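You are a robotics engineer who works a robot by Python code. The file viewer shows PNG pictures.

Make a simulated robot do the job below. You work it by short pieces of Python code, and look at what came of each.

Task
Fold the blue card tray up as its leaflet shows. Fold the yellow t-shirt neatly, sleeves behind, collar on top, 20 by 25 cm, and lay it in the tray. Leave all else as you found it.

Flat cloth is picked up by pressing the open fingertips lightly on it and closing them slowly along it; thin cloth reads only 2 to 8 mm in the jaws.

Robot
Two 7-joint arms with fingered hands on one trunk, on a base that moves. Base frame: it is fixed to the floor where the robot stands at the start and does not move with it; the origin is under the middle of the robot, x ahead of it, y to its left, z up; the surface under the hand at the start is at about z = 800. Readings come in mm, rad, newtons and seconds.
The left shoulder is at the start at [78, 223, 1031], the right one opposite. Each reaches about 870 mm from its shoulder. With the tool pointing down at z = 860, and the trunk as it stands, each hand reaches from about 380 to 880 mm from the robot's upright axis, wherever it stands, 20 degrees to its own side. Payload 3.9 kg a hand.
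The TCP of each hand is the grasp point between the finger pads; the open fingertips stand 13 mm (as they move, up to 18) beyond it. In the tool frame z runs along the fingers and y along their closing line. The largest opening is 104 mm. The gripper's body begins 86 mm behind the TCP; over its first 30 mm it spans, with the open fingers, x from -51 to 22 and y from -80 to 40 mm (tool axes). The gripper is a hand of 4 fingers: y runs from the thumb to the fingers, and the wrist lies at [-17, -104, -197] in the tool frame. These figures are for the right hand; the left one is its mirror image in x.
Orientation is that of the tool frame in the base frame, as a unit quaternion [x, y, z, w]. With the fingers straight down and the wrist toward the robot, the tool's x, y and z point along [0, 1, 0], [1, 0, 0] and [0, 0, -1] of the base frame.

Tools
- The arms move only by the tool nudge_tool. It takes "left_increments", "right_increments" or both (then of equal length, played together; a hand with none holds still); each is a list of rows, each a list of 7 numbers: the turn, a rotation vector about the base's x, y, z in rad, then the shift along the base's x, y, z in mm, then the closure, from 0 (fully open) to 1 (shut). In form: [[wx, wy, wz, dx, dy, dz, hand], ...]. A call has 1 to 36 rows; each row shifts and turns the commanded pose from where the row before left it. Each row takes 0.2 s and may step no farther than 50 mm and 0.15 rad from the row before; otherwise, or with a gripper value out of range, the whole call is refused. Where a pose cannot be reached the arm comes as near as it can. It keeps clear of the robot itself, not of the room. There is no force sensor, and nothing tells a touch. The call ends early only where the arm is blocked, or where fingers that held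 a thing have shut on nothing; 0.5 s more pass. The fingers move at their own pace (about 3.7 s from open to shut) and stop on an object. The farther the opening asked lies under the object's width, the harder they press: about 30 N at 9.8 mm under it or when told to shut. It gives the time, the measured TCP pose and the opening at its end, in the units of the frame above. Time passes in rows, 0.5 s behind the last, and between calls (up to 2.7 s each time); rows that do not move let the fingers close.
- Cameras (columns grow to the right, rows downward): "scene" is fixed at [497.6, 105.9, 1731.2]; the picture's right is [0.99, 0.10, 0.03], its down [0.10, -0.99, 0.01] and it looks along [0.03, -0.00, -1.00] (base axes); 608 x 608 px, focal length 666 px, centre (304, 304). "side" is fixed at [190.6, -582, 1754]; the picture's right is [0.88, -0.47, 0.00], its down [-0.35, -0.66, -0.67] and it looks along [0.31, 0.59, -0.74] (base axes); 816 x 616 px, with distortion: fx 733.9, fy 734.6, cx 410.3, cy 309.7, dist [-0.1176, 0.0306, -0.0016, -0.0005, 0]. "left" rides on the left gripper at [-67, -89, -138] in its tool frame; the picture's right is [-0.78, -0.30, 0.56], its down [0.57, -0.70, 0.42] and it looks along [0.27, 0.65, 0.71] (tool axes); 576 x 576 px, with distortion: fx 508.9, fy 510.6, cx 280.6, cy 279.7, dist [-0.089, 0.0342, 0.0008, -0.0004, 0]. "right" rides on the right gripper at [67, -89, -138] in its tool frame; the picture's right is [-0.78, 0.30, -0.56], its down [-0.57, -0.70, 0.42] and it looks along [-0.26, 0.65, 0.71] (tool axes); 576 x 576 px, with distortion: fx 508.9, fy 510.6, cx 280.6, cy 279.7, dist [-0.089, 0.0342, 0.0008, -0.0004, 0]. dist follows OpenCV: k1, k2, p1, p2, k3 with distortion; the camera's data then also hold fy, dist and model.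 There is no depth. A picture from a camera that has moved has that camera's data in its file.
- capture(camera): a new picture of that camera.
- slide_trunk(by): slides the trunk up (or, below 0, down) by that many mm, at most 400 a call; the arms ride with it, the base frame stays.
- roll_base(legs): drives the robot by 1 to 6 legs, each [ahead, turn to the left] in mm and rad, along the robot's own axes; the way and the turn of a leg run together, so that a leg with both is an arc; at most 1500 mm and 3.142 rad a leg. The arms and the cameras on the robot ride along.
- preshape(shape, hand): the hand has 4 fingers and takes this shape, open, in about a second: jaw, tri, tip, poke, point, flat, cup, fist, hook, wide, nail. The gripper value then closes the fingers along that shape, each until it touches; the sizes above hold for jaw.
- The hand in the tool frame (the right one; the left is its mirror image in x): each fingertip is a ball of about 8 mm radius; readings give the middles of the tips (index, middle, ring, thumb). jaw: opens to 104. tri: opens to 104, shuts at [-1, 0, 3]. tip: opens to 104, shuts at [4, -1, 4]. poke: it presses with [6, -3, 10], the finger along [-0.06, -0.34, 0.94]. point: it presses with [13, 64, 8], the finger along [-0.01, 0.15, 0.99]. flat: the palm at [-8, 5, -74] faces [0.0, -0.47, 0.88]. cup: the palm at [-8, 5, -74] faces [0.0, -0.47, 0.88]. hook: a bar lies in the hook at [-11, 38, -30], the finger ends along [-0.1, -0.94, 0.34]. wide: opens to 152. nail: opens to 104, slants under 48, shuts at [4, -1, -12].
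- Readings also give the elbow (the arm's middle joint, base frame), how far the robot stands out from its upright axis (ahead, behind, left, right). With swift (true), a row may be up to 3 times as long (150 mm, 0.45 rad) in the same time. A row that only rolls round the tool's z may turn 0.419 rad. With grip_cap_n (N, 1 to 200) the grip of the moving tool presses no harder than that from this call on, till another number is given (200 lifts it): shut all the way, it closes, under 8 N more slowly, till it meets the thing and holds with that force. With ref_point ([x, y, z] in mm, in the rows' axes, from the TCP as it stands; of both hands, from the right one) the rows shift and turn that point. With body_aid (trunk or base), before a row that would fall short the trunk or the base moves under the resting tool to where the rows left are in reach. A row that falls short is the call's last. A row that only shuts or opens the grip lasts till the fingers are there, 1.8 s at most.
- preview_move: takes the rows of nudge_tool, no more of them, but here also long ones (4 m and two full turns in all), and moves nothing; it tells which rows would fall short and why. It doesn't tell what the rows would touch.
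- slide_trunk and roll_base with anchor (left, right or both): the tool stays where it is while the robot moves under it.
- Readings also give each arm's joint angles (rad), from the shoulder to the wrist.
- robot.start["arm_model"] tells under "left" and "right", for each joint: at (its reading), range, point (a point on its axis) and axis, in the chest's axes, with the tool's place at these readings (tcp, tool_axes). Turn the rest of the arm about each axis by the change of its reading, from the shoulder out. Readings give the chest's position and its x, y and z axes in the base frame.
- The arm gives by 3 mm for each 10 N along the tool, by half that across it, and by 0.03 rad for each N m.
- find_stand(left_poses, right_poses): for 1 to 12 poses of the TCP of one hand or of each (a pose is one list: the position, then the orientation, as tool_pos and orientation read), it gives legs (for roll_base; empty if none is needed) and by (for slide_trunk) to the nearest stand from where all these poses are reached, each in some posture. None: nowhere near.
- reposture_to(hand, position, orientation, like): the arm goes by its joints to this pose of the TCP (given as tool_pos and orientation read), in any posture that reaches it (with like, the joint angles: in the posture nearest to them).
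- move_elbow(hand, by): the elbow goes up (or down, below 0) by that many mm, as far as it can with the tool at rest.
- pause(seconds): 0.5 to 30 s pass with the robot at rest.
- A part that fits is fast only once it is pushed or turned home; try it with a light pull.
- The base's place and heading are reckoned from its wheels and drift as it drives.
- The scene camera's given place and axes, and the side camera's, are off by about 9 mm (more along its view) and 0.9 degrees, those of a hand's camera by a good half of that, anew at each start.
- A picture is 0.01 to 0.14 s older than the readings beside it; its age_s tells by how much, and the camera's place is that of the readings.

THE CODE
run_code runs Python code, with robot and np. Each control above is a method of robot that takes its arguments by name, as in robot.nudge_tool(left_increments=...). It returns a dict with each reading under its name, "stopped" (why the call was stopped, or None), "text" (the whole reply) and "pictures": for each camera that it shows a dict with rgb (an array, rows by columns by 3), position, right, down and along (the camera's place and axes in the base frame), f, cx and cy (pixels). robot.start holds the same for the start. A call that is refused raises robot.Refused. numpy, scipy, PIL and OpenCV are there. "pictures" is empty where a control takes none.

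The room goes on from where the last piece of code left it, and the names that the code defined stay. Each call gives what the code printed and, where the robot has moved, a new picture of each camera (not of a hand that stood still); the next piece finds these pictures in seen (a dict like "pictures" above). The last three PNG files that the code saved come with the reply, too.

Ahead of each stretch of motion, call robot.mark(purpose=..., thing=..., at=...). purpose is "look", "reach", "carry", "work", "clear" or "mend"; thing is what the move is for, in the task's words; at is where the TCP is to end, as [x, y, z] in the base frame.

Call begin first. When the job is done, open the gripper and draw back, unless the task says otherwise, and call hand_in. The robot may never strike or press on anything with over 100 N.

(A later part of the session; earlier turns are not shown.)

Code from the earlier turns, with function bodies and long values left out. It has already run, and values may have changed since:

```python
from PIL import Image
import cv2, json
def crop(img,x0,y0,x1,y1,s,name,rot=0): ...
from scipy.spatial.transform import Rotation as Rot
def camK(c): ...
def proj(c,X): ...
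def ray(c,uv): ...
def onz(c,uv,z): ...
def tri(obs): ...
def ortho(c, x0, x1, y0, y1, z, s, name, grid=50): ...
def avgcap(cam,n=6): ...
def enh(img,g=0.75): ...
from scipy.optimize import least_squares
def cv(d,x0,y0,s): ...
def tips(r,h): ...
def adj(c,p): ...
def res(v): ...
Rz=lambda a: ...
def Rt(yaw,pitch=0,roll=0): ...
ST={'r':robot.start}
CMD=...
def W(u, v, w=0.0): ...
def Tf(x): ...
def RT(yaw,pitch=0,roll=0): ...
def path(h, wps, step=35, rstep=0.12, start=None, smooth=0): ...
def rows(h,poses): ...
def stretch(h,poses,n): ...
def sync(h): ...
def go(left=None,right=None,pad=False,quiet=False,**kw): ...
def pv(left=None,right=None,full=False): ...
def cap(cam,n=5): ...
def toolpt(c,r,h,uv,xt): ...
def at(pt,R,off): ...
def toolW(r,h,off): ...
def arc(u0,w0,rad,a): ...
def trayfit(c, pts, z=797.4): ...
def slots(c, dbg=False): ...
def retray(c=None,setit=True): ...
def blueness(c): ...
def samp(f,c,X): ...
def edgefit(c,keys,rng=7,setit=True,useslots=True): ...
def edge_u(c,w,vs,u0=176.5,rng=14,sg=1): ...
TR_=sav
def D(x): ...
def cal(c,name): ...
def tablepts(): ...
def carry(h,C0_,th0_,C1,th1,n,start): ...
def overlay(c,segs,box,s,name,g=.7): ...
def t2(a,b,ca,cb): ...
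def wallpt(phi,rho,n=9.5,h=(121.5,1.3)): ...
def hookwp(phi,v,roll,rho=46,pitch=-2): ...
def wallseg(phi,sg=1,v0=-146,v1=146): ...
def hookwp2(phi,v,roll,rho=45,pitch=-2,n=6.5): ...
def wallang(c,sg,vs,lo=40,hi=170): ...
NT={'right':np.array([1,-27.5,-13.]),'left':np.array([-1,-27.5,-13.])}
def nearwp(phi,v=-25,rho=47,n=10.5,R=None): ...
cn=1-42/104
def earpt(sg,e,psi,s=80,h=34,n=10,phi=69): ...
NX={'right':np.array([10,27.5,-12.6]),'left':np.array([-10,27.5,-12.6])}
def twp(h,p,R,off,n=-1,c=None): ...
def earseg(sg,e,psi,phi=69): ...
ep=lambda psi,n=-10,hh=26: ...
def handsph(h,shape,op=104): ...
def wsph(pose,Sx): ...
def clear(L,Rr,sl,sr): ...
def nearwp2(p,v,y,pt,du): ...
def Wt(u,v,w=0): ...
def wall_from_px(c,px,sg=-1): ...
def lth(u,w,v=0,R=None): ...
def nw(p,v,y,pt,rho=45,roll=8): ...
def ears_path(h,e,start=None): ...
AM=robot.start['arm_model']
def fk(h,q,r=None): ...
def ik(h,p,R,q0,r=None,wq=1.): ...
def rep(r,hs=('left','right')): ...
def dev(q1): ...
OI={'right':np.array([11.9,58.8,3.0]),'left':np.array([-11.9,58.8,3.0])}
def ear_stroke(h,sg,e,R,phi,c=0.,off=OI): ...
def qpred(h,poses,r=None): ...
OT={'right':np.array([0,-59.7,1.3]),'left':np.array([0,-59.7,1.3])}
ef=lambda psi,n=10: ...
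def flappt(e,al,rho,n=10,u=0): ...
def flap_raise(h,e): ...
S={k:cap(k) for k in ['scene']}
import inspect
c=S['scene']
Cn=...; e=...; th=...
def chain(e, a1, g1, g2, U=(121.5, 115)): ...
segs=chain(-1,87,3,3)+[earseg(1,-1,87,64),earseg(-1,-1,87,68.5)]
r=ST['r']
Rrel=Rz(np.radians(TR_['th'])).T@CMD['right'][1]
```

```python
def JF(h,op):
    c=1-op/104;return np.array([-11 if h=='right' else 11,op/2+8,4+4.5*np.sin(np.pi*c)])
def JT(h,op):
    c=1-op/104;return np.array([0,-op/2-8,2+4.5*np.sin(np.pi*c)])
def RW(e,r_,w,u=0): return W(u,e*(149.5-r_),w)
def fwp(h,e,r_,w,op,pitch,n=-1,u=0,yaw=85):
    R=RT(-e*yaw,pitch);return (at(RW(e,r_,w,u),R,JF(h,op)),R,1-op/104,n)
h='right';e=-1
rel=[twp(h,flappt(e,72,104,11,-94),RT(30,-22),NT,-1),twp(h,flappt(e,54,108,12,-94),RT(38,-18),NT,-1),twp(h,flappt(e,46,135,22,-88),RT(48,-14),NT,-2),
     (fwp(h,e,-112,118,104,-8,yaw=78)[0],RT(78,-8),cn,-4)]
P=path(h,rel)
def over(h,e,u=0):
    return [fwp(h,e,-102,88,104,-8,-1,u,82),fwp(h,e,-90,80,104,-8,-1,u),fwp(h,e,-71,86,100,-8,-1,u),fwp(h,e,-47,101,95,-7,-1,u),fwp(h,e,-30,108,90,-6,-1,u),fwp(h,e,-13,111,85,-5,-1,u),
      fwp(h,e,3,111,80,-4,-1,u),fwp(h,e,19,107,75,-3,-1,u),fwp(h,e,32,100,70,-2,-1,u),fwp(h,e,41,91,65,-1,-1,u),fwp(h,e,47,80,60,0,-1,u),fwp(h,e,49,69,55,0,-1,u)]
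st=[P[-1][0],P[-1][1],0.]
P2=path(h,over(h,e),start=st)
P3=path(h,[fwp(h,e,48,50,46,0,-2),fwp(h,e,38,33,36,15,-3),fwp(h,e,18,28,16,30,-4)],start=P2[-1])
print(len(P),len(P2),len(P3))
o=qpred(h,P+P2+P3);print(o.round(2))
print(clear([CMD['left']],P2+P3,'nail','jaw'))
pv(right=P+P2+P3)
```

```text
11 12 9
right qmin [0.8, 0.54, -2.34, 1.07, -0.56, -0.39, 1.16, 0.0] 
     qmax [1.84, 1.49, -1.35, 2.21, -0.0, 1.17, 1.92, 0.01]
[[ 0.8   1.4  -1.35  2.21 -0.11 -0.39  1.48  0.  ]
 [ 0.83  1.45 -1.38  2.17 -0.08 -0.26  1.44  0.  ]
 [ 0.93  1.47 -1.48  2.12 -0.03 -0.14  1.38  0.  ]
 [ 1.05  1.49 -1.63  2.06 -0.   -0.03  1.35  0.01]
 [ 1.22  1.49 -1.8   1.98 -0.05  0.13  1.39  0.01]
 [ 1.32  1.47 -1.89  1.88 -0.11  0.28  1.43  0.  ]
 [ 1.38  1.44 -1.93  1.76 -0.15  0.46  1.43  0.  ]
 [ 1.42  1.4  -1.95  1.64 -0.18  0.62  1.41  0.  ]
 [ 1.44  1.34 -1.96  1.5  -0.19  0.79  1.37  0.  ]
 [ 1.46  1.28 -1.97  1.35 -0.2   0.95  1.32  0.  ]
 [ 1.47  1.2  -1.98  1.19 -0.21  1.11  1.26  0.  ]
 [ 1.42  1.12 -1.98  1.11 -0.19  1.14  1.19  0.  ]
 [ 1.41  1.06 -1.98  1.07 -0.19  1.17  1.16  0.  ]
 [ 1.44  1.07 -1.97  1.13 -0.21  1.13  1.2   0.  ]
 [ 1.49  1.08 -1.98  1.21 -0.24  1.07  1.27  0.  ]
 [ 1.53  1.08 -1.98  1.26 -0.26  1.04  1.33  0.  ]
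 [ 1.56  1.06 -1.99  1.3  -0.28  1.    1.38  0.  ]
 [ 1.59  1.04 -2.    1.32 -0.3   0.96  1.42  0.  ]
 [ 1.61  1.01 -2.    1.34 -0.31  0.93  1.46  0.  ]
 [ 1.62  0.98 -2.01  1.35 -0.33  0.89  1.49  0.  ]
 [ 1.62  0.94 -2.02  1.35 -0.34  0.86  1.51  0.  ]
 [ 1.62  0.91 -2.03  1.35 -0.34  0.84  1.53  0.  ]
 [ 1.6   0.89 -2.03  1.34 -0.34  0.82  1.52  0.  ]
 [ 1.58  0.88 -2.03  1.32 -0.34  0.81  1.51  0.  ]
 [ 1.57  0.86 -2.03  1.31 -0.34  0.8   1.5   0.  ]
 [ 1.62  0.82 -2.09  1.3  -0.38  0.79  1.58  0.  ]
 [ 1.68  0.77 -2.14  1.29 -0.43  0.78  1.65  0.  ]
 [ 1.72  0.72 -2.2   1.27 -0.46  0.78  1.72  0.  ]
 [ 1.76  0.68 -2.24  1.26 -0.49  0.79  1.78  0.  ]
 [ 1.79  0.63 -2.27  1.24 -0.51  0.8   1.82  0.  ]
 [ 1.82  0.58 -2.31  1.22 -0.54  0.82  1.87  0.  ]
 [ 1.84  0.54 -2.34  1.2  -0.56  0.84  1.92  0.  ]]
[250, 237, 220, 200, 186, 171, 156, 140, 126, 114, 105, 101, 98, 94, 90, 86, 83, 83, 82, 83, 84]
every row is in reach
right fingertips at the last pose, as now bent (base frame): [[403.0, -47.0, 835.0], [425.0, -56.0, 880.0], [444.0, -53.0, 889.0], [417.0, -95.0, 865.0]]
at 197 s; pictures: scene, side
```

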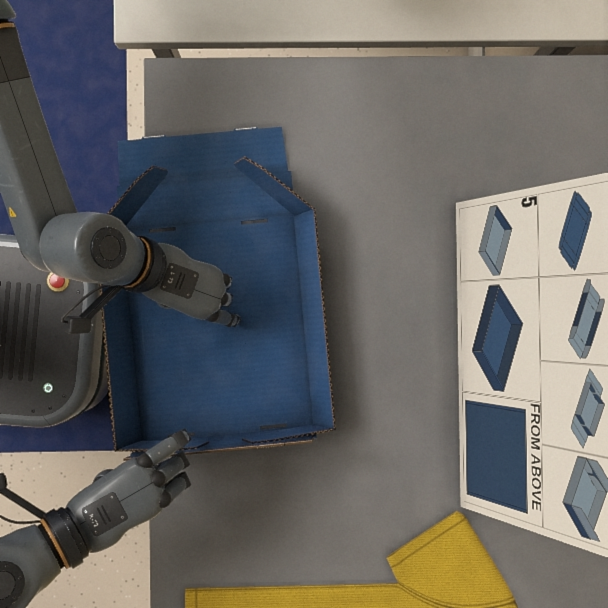

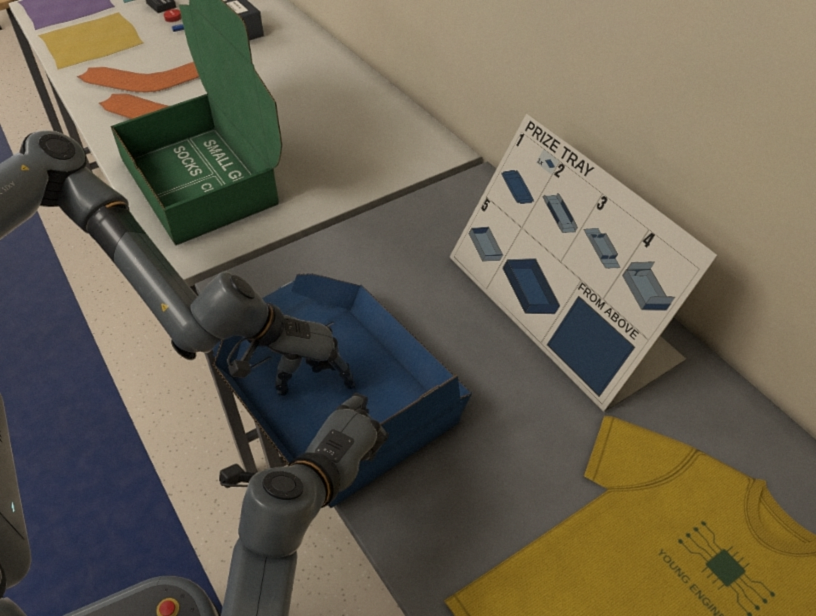

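```python
def qpred2(h,poses,dz=-45,r=None,we=.3,q=None):
    r=r or ST['r'];q=np.array(r[h+'_joint angles']) if q is None else q;o=[];lo,hi=np.array(AM[h]['range']).T
    for p in poses:
        q0=np.clip(q,lo+1e-3,hi-1e-3)
        def f(q):
            a,b,pts=fk(h,q,r);return np.r_[a-p[0],200*Rot.from_matrix(b@p[1].T).as_rotvec(),1*(q-q0),we*(pts[3][2]-r['chest position'][2]-dz)]
        s=least_squares(f,q0,bounds=(lo,hi));q=s.x;o.append(np.r_[q,np.linalg.norm(s.fun[:6])])
    return np.array(o)
rel=[twp(h,flappt(e,74,104,11,-94),RT(23,-17),NT,-1),twp(h,flappt(e,58,108,12,-94),RT(23,-10),NT,-1),twp(h,flappt(e,47,125,16,-92),RT(24,-3),NT,-1),twp(h,flappt(e,52,150,20,-85),RT(27,3),NT,-1),
     (fwp(h,e,-112,118,104,5,yaw=68)[0],RT(68,5),cn,-6)]
P=path(h,rel,rstep=.14)
def over(h,e,u=0,yaw=78):
    T=[(-104,90,104,4),(-92,79,104,3),(-71,86,100,2),(-47,101,95,2),(-30,108,90,2),(-13,111,85,2),(3,111,80,2),(19,107,75,2),(32,100,70,2),(41,91,65,1),(47,80,60,0),(49,69,55,0)]
    return [fwp(h,e,r_,w,op,pt,-1,u,yaw-(4 if i==0 else 0)) for i,(r_,w,op,pt) in enumerate(T)]
st=[P[-1][0],P[-1][1],0.]
P2=path(h,over(h,e,-10),start=st)
P3=path(h,[fwp(h,e,48,50,46,0,-2,-10,80),fwp(h,e,38,33,36,15,-3,-10,83),fwp(h,e,18,28,16,30,-4,-10,85)],start=P2[-1])
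print(len(P),len(P2),len(P3))
o=qpred(h,P+P2+P3);o2=qpred2(h,P+P2+P3)
print(np.c_[o[:,:7],o2].round(2)[::2])
```

```text
10 12 9
right qmin [0.95, 0.72, -1.7, 1.55, 0.13, -1.07, -1.15, 0.0] 
     qmax [1.54, 1.46, -1.37, 2.24, 2.19, -0.46, 1.35, 0.01]
[[ 0.95  1.43 -1.46  2.24  0.13 -0.48  1.35  0.65  1.35 -1.13  2.26  0.31
  -0.57  1.08  0.02]
 [ 1.25  1.46 -1.7   2.18  0.77 -0.47  0.88  0.64  1.34 -0.97  2.18  0.89
  -0.74  0.57  0.01]
 [ 1.41  1.44 -1.67  2.09  1.43 -0.58  0.24  0.7   1.29 -0.82  2.07  1.28
  -0.94  0.14  0.  ]
 [ 1.39  1.42 -1.54  1.93  1.85 -0.7  -0.34  0.74  1.25 -0.75  1.92  1.55
  -1.04 -0.28  0.  ]
 [ 1.35  1.36 -1.43  1.74  2.08 -0.91 -0.76  0.81  1.19 -0.72  1.75  1.73
  -1.2  -0.65  0.  ]
 [ 1.29  1.27 -1.38  1.6   2.17 -1.03 -1.07  0.87  1.15 -0.8   1.62  1.85
  -1.26 -0.95  0.  ]
 [ 1.28  1.21 -1.37  1.6   2.19 -1.03 -1.11  0.92  1.11 -0.87  1.61  1.89
  -1.23 -0.99  0.  ]
 [ 1.35  1.19 -1.38  1.68  2.15 -1.   -0.97  0.95  1.07 -0.85  1.7   1.83
  -1.23 -0.85  0.  ]
 [ 1.38  1.15 -1.39  1.73  2.11 -0.95 -0.87  0.99  1.03 -0.89  1.74  1.8
  -1.2  -0.76  0.  ]
 [ 1.39  1.09 -1.42  1.75  2.06 -0.9  -0.79  1.03  0.99 -0.97  1.76  1.76
  -1.14 -0.69  0.  ]
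 [ 1.36  1.04 -1.43  1.74  2.04 -0.83 -0.79  1.05  0.97 -1.05  1.75  1.78
  -1.04 -0.7   0.  ]
 [ 1.33  1.   -1.44  1.7   2.03 -0.82 -0.82  1.08  0.95 -1.12  1.71  1.8
  -0.99 -0.74  0.  ]
 [ 1.37  0.94 -1.49  1.67  1.97 -0.85 -0.79  1.11  0.9  -1.17  1.68  1.74
  -1.03 -0.73  0.  ]
 [ 1.45  0.85 -1.58  1.63  1.86 -0.93 -0.69  1.16  0.82 -1.22  1.64  1.61
  -1.16 -0.65  0.  ]
 [ 1.5   0.79 -1.63  1.61  1.8  -1.   -0.62  1.19  0.76 -1.25  1.61  1.52
  -1.25 -0.6   0.  ]
 [ 1.54  0.72 -1.69  1.57  1.74 -1.07 -0.57  1.22  0.7  -1.29  1.57  1.45
  -1.34 -0.56  0.  ]]
at 197 s; pictures: none, as the robot has not moved
```

```python
rel=[twp(h,flappt(e,76,110,11,-94),RT(23,-18),NT,-1),twp(h,flappt(e,61,117,12,-94),RT(23,-11),NT,-1),twp(h,flappt(e,52,132,14,-92),RT(24,-4),NT,-1),twp(h,flappt(e,50,155,20,-85),RT(27,3),NT,-1),
     (fwp(h,e,-115,116,104,5,u=-10,yaw=70)[0],RT(70,5),cn,-6)]
P=path(h,rel,rstep=.14)
robot.mark(purpose='reach',thing='blue card tray: right inner wall',at=[float(x) for x in P[-1][0]])
r=go(right=P)
r=robot.preshape(shape='jaw',hand='right');ST['r']=r;CMD[h][2]=0.
rep(r)
for k in ['scene','side','right']: S[k]=cap(k)
crop(enh(S['scene']['rgb'],.7),90,370,350,580,4,'a.png')
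Image.fromarray(S['right']['rgb']).save('b.png')
```

```text
right [418.0, -253.9, 922.6] err [ 0.4 -0.1 -0. ] [0.001 0.    0.003] open 42.1 q [1.48, 1.33, -1.57, 1.64, 2.26, -0.99, -1.04] elbow [101.9, -446.0, 1232.0]
t 199.7 stopped None chest [-162.2, -0.7, 1160.9] []
left [377.8, 105.3, 808.6] err [ 5.  -1.5  9.2] [ 0.     0.006 -0.012] open 85.7 q [0.99, 1.12, -1.51, 2.09, 0.43, -0.91, 1.38] elbow [112.1, 437.2, 1112.0]
right [418.1, -253.8, 922.5] err [ 0.5 -0.  -0.1] [-0.001 -0.001  0.001] open 93.4 q [1.48, 1.33, -1.57, 1.64, 2.26, -0.98, -1.03] elbow [100.9, -446.1, 1232.1]
t 200.6 stopped None chest [-162.1, -0.6, 1160.9] []
at 201 s; pictures: scene, right, left, side, a.png, b.png
```

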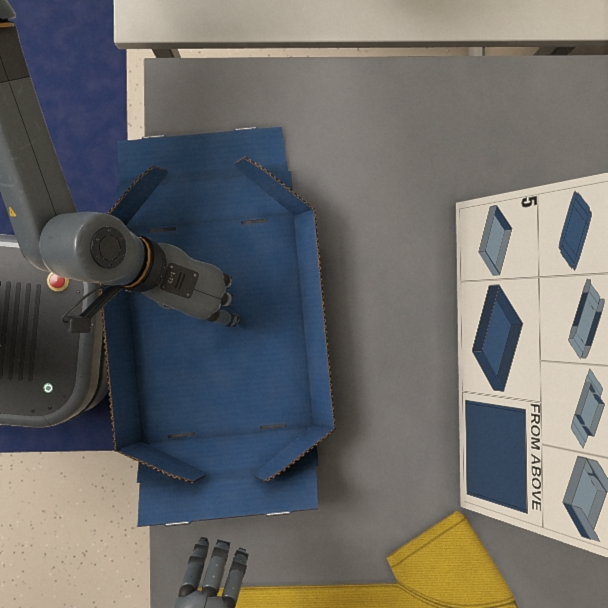

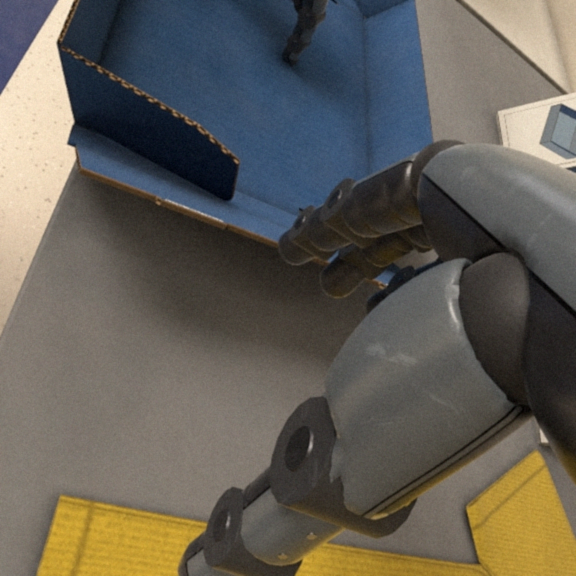

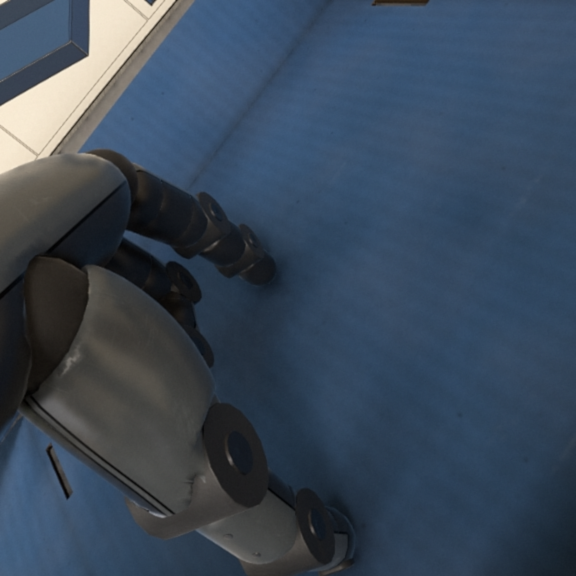

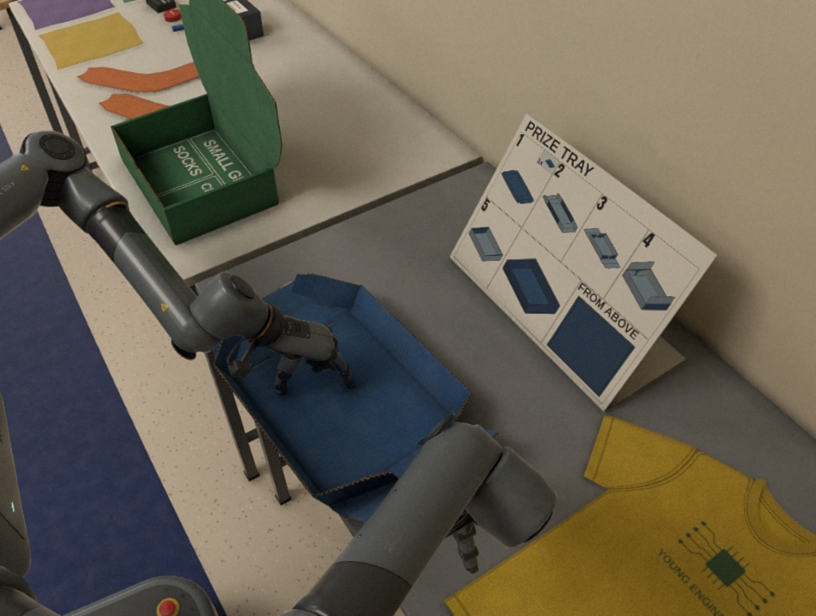

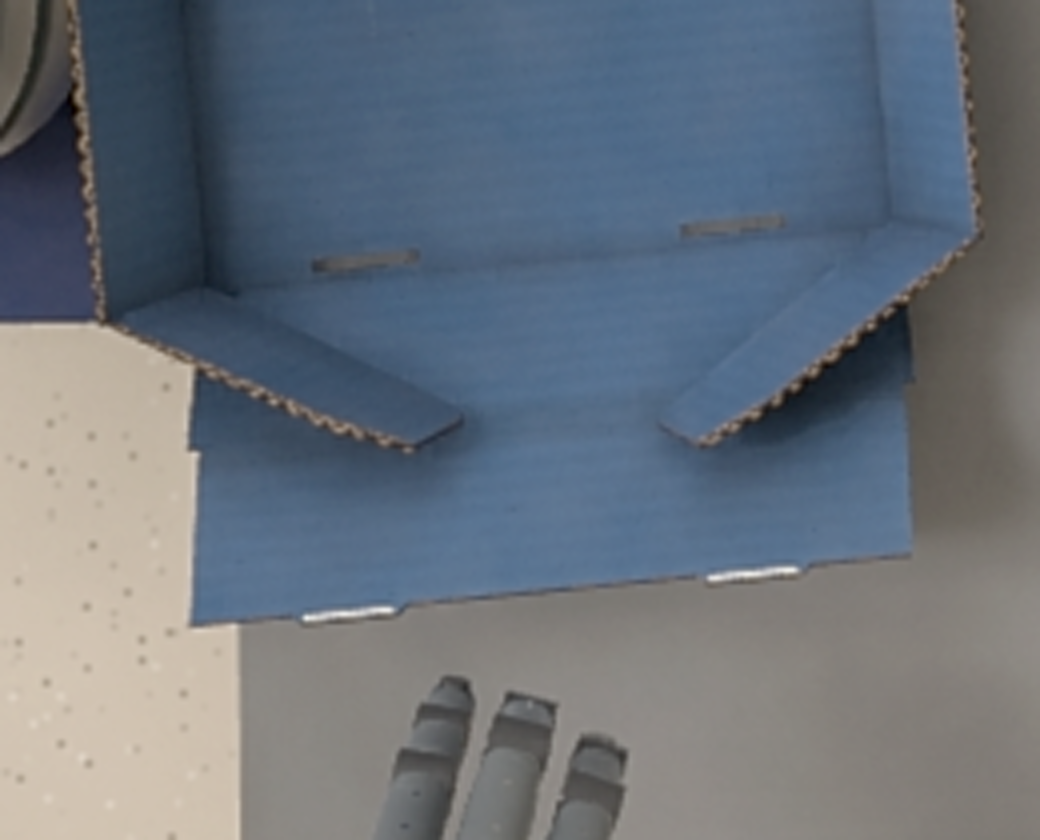

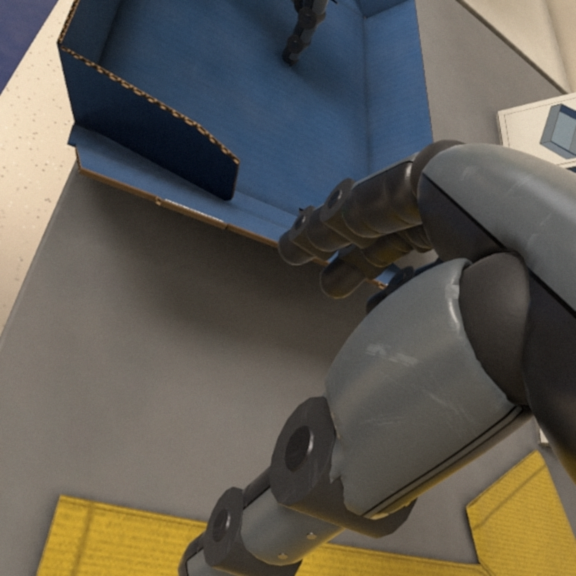

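```python
X=tri([(S['scene'],(177.5,523.5)),(S['right'],(191,212))]) if False else None
def tri2(c1,p1,c2,p2):
    d1=ray(c1,[p1])[0];d2=ray(c2,[p2])[0];o1=np.array(c1['position']);o2=np.array(c2['position'])
    t=np.linalg.lstsq(np.c_[d1,-d2],o2-o1,rcond=None)[0];a=o1+t[0]*d1;b=o2+t[1]*d2;return (a+b)/2,np.linalg.norm(a-b)
X,g=tri2(S['scene'],(177.5,523.5),S['right'],(191,212));print(Tf(X),g)
X,g=tri2(S['scene'],(90+191/4,370+627/4),S['right'],(79,166));print(Tf(X),g)
edgefit(S['scene'],['L'])
for sg in(1,-1): print(sg,wallang(S['scene'],sg,np.arange(-130,-20,5)))
print([Tf(t).round(0) for t in tips(ST['r'],'right')])
```

```text
[-408.08537563    5.572471   -797.4       ] 2.3480185464362513e-13
[-408.08537563    5.572471   -797.4       ] 2.3480185464362513e-13
tray [402.8  64.9 797.4] 9.93 d [-0.1 -0.1] -0.03 {np.str_('s'): (40, 0.2), np.str_('L'): (27, -0.4)}
1 (64.0, 16.5)
-1 (68.5, 15.5)
[array([ -32., -261.,  118.]), array([ -12., -272.,  115.]), array([  10., -280.,  118.]), array([ -60., -372.,  128.])]
at 201 s; pictures: none, as the robot has not moved
```

```python
for a,b in[((177.5,523.5),(191,212)),((90+191/4,370+627/4),(79,166)),((90+412/4,370+447/4),(238,162)),((90+463/4,370+422/4),(233,198))]:
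    X,g=tri([(S['scene'],a),(S['right'],b)]);q=Tf(X);print(q.round(1),g,np.degrees(np.arctan2(q[2]-1.3,-q[1]-149.5)),np.hypot(q[2]-1.3,-q[1]-149.5))
```

```text
[ -65.3 -236.    85.7] [1.8, 1.8] 44.271859414625766 120.84813124488734
[-114.9 -234.9   87.4] [2.0, 2.0] 45.22393576778128 121.24902215971682
[ -42.2 -188.7   75.9] [1.0, 1.0] 62.281430451494835 84.31969218062055
[ -29.9 -189.3   47. ] [1.2, 1.2] 48.922364851395834 60.56134142162095
at 201 s; pictures: none, as the robot has not moved
```

```python
def over(h,e,u=-15,yaw=86):
    T=[(-107,92,104,4,-10),(-95,75,104,3,-5),(-73,82,100,2,0),(-48,98,95,2,0),(-30,107,90,2,0),(-13,111,85,2,0),(3,112,80,2,0),(18,108,75,2,0),(31,101,70,2,0),(41,91,65,1,0),(47,80,60,0,0),(49,70,55,0,0)]
    return [fwp(h,e,r_,w,op,pt,-1,u,yaw+dy) for i,(r_,w,op,pt,dy) in enumerate(T)]
OV=over(h,e)
P=path(h,OV[:9],rstep=.14)
L=path('left',[(CMD['left'][0]+[0,0,-2],None,None,-1)])
robot.mark(purpose='work',thing='blue card tray: right inner wall',at=[float(x) for x in OV[-1][0]])
r=go(left=L,right=P,pad=True)
def look(hs=('right',),box=(90,330,350,540),sb=None):
    for k in ['scene','side',*hs]: S[k]=cap(k)
    crop(enh(S['scene']['rgb'],.7),*box,4,'a.png')
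    Image.fromarray(cv2.resize(enh(S[hs[0]]['rgb'],.7),None,fx=1.7,fy=1.7,interpolation=cv2.INTER_CUBIC)).save('b.png')
    if sb: crop(enh(S['side']['rgb'],.7),*sb,4,'c.png')
look(sb=(260,320,510,540))
print([Tf(t).round(0) for t in tips(ST['r'],'right')])
```

```text
left [377.7, 105.0, 808.4] err [ 4.9 -1.8 11. ] [ 0.     0.006 -0.015] open 80.5 q [0.99, 1.12, -1.51, 2.08, 0.43, -0.91, 1.38] elbow [111.9, 435.8, 1111.8]
right [402.1, -98.2, 909.5] err [ 0.2 -0.2  1.8] [ 0.007 -0.004 -0.001] open 67.3 q [1.5, 1.05, -1.53, 1.66, 2.24, -0.94, -1.03] elbow [159.1, -391.0, 1215.0]
t 203.2 stopped None chest [-162.8, -0.7, 1159.8] []
[array([ -35., -120.,  106.]), array([ -15., -121.,  107.]), array([   7., -120.,  111.]), array([ -32., -200.,  111.])]
at 204 s; pictures: scene, right, side, a.png, b.png, c.png
```

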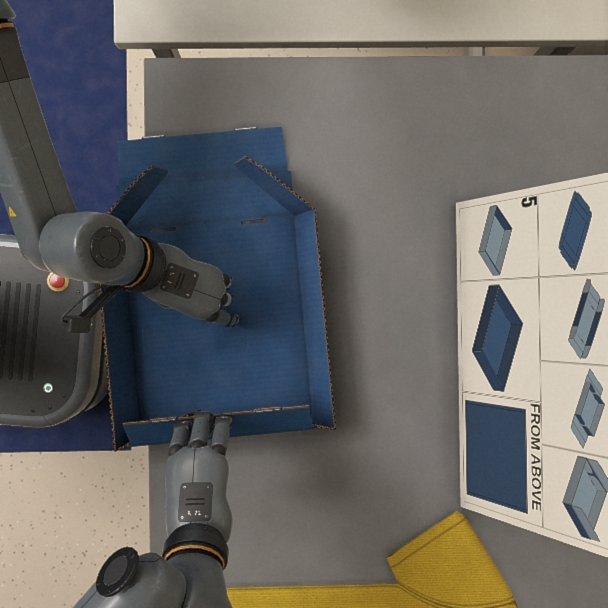

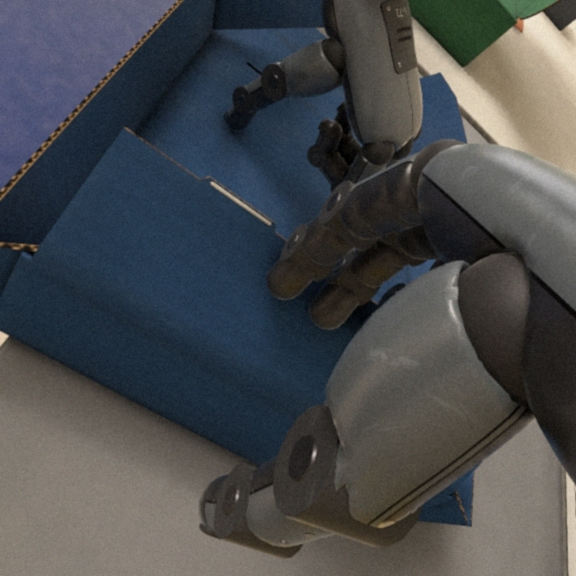

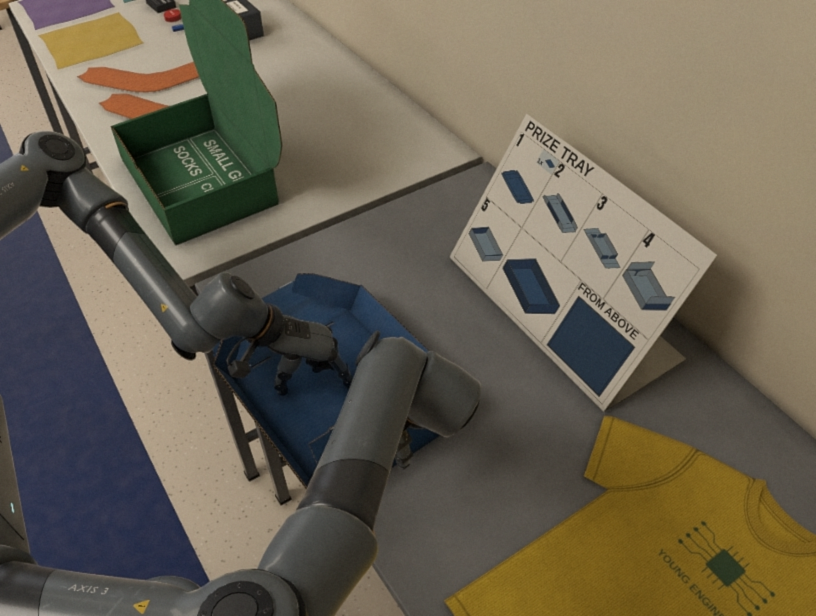

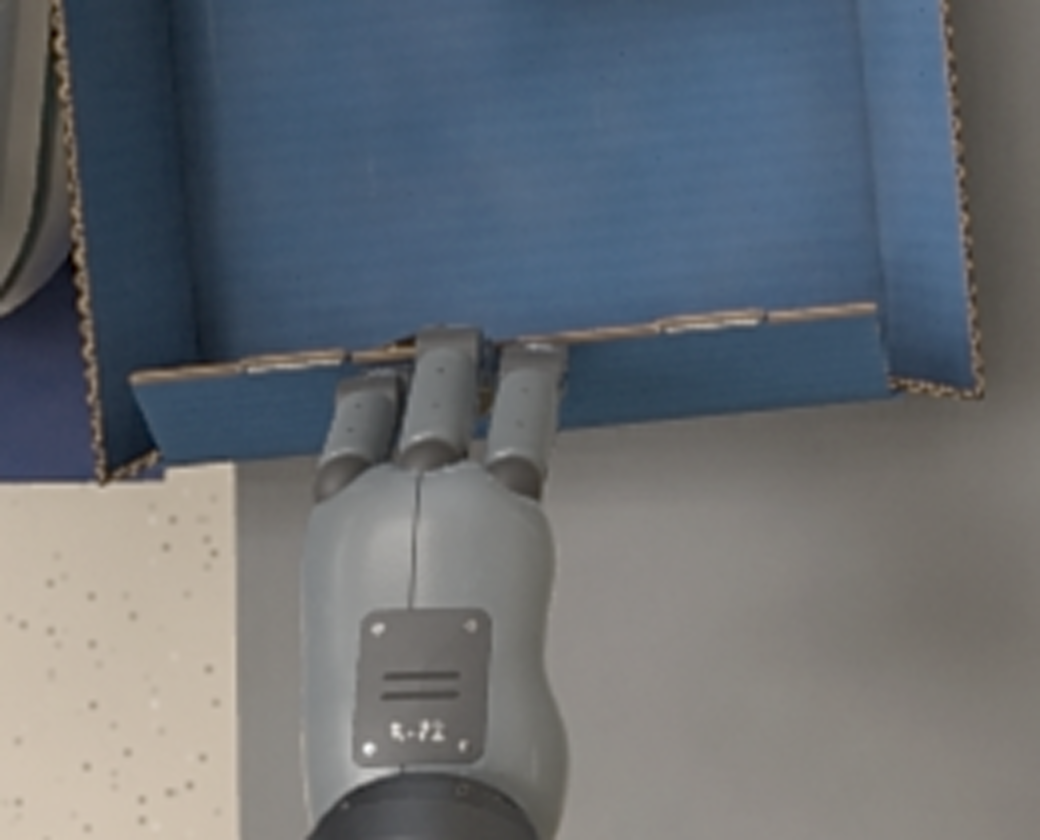

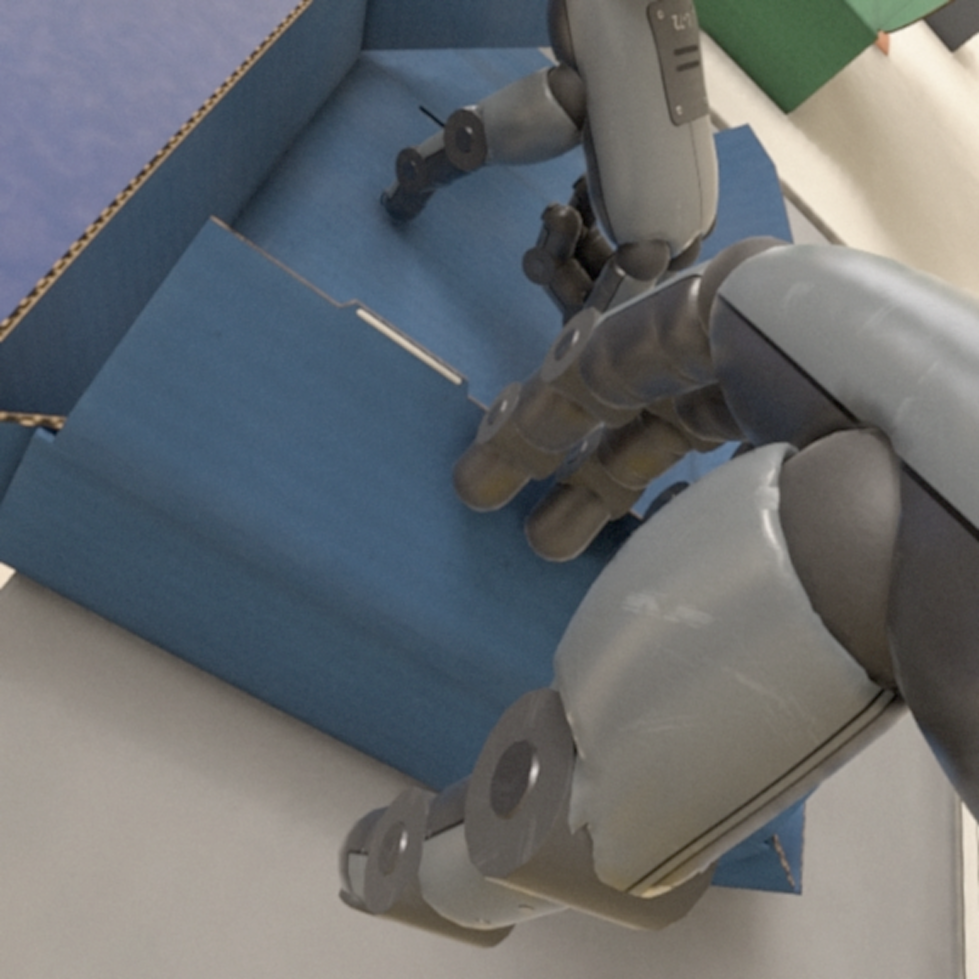

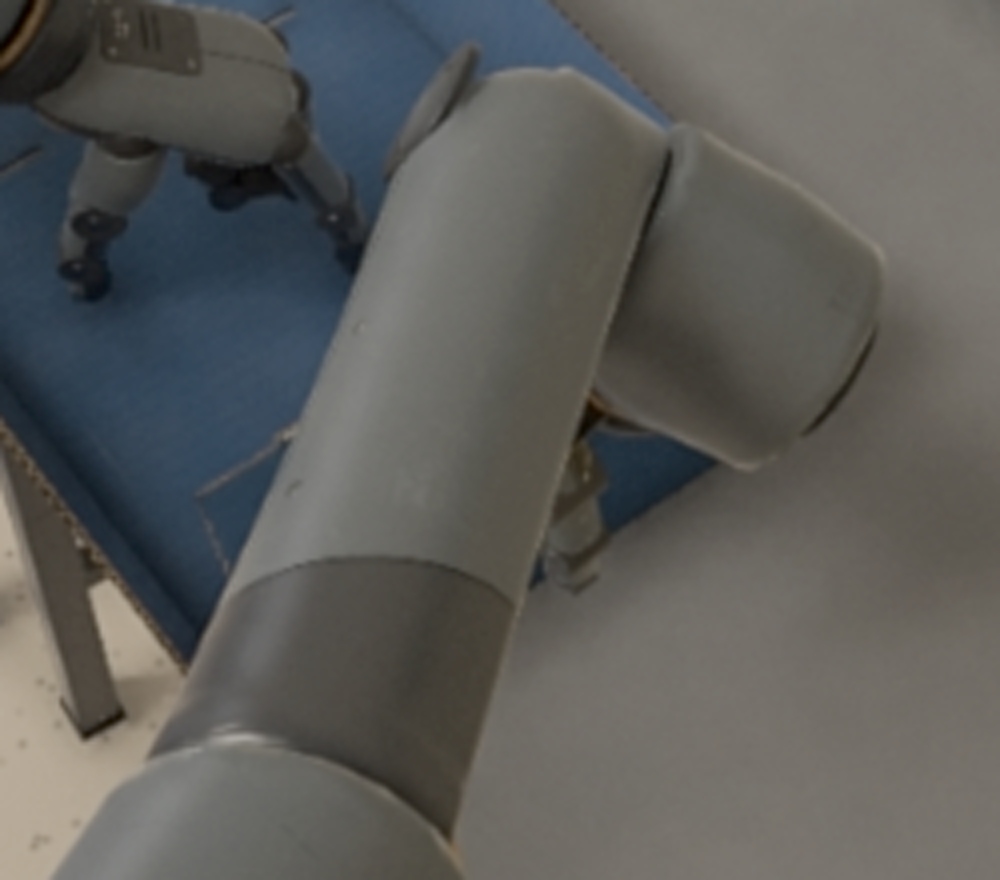

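```python
print([Tf(t).round(1) for t in tips(ST['r'],'right')]);R=Rot.from_quat(ST['r']['right_orientation']).as_matrix();print(((tips(ST['r'],'right')-ST['r']['right_tool_pos'])@R).round(1))
for a,b in[((90+132/4,330+379/4),(212/1.7,217/1.7)),((90+296/4,330+361/4),(409/1.7,345/1.7)),((90+160/4,330+457/4),(57/1.7,430/1.7))]:
    X,g=tri([(S['scene'],a),(S['right'],b)]);q=Tf(X);print(q.round(1),g,'r',round(q[1]+149.5,1))
for sg in(1,-1): print(sg,wallang(S['scene'],sg,np.arange(-130,-20,5)))
segs=chain(-1,97,22,12)+[earseg(1,-1,105,64),earseg(-1,-1,105,68.5)]
overlay(S['scene'],segs,(100,390,350,470),5,'a.png')
overlay(S['right'],segs,(0,60,330,400),3,'b.png')
overlay(S['right'],segs,(380,440,520,560),6,'c.png')
```

```text
[array([ -35.1, -120.1,  105.5]), array([ -15.3, -120.9,  107. ]), array([   7.1, -119.7,  110.8]), array([ -31.6, -200.2,  110.7])]
[[  9.2  40.1   5.4]
 [-10.6  40.6   4. ]
 [-32.9  43.3   0.2]
 [  0.  -39.7   2.5]]
[-114.4 -103.2  111.3] [1.4, 1.4] r 46.3
[ -64.8 -102.1  111.5] [1.7, 1.7] r 47.4
[-120.  -136.7   61.5] [0.4, 0.4] r 12.8
1 (63.5, 16.0)
-1 (68.5, 15.3)
at 204 s; pictures: a.png, b.png, c.png
```

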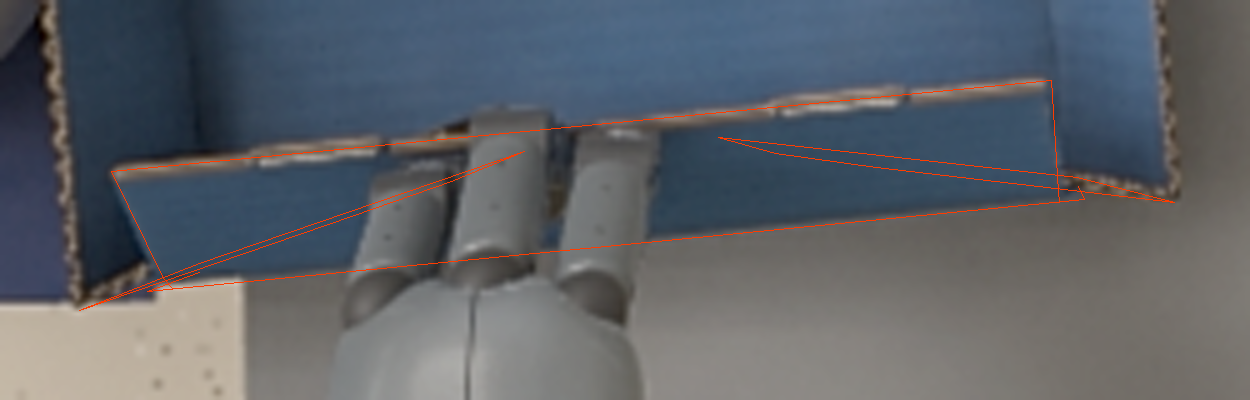

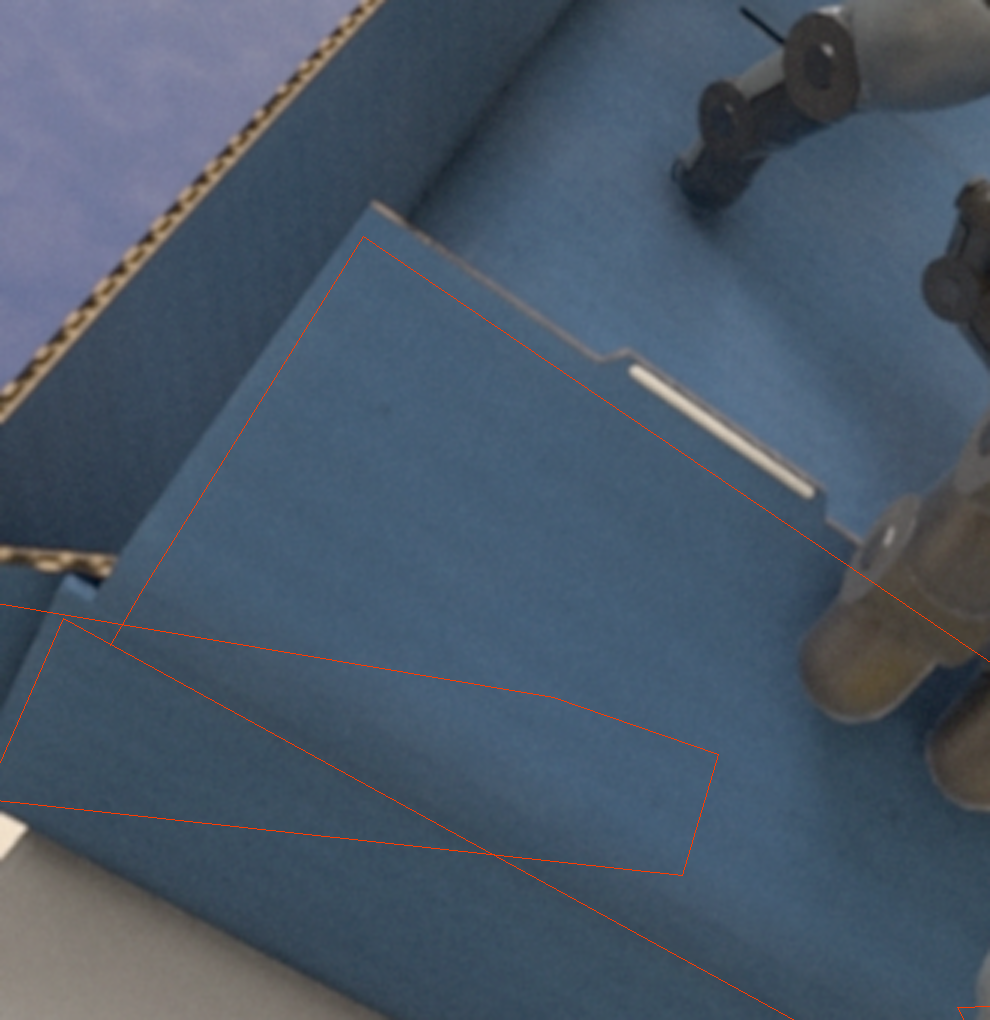

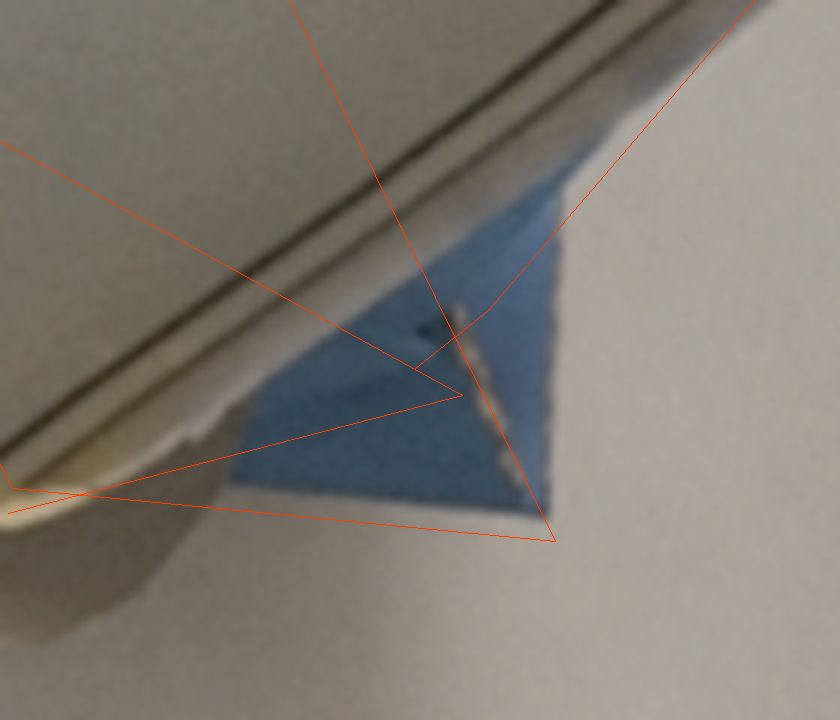

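```python
def JF(h,op): return np.array([-11 if h=='right' else 11,op/2+7,4.5])
def JT(h,op): return np.array([0,-op/2-7,2.5])
P=path(h,[fwp(h,e,r_,w,op,pt,-1,-15,86) for r_,w,op,pt in[(41,97,65,1),(47,86,61,0),(50,76,58,0),(49,66,55,0)]])
r=go(right=P)
look(sb=(260,320,510,540))
print([Tf(t).round(0) for t in tips(ST['r'],'right')])
for sg in(1,-1): print(sg,wallang(S['scene'],sg,np.arange(-130,-20,5)))
```

```text
right [398.5, -71.6, 876.4] err [0.5 0.5 8.5] [ 0.012 -0.003  0.005] open 53.6 q [1.45, 0.98, -1.55, 1.62, 2.24, -0.87, -1.06] elbow [171.0, -378.0, 1197.2]
t 206.8 stopped None chest [-164.3, -1.0, 1159.1] []
[array([ -36., -101.,   76.]), array([-15., -99.,  75.]), array([   8., -101.,   79.]), array([ -30., -170.,   76.])]
1 (67.0, 15.8)
-1 (66.0, 14.3)
at 207 s; pictures: scene, right, left, side, a.png, b.png, c.png
```

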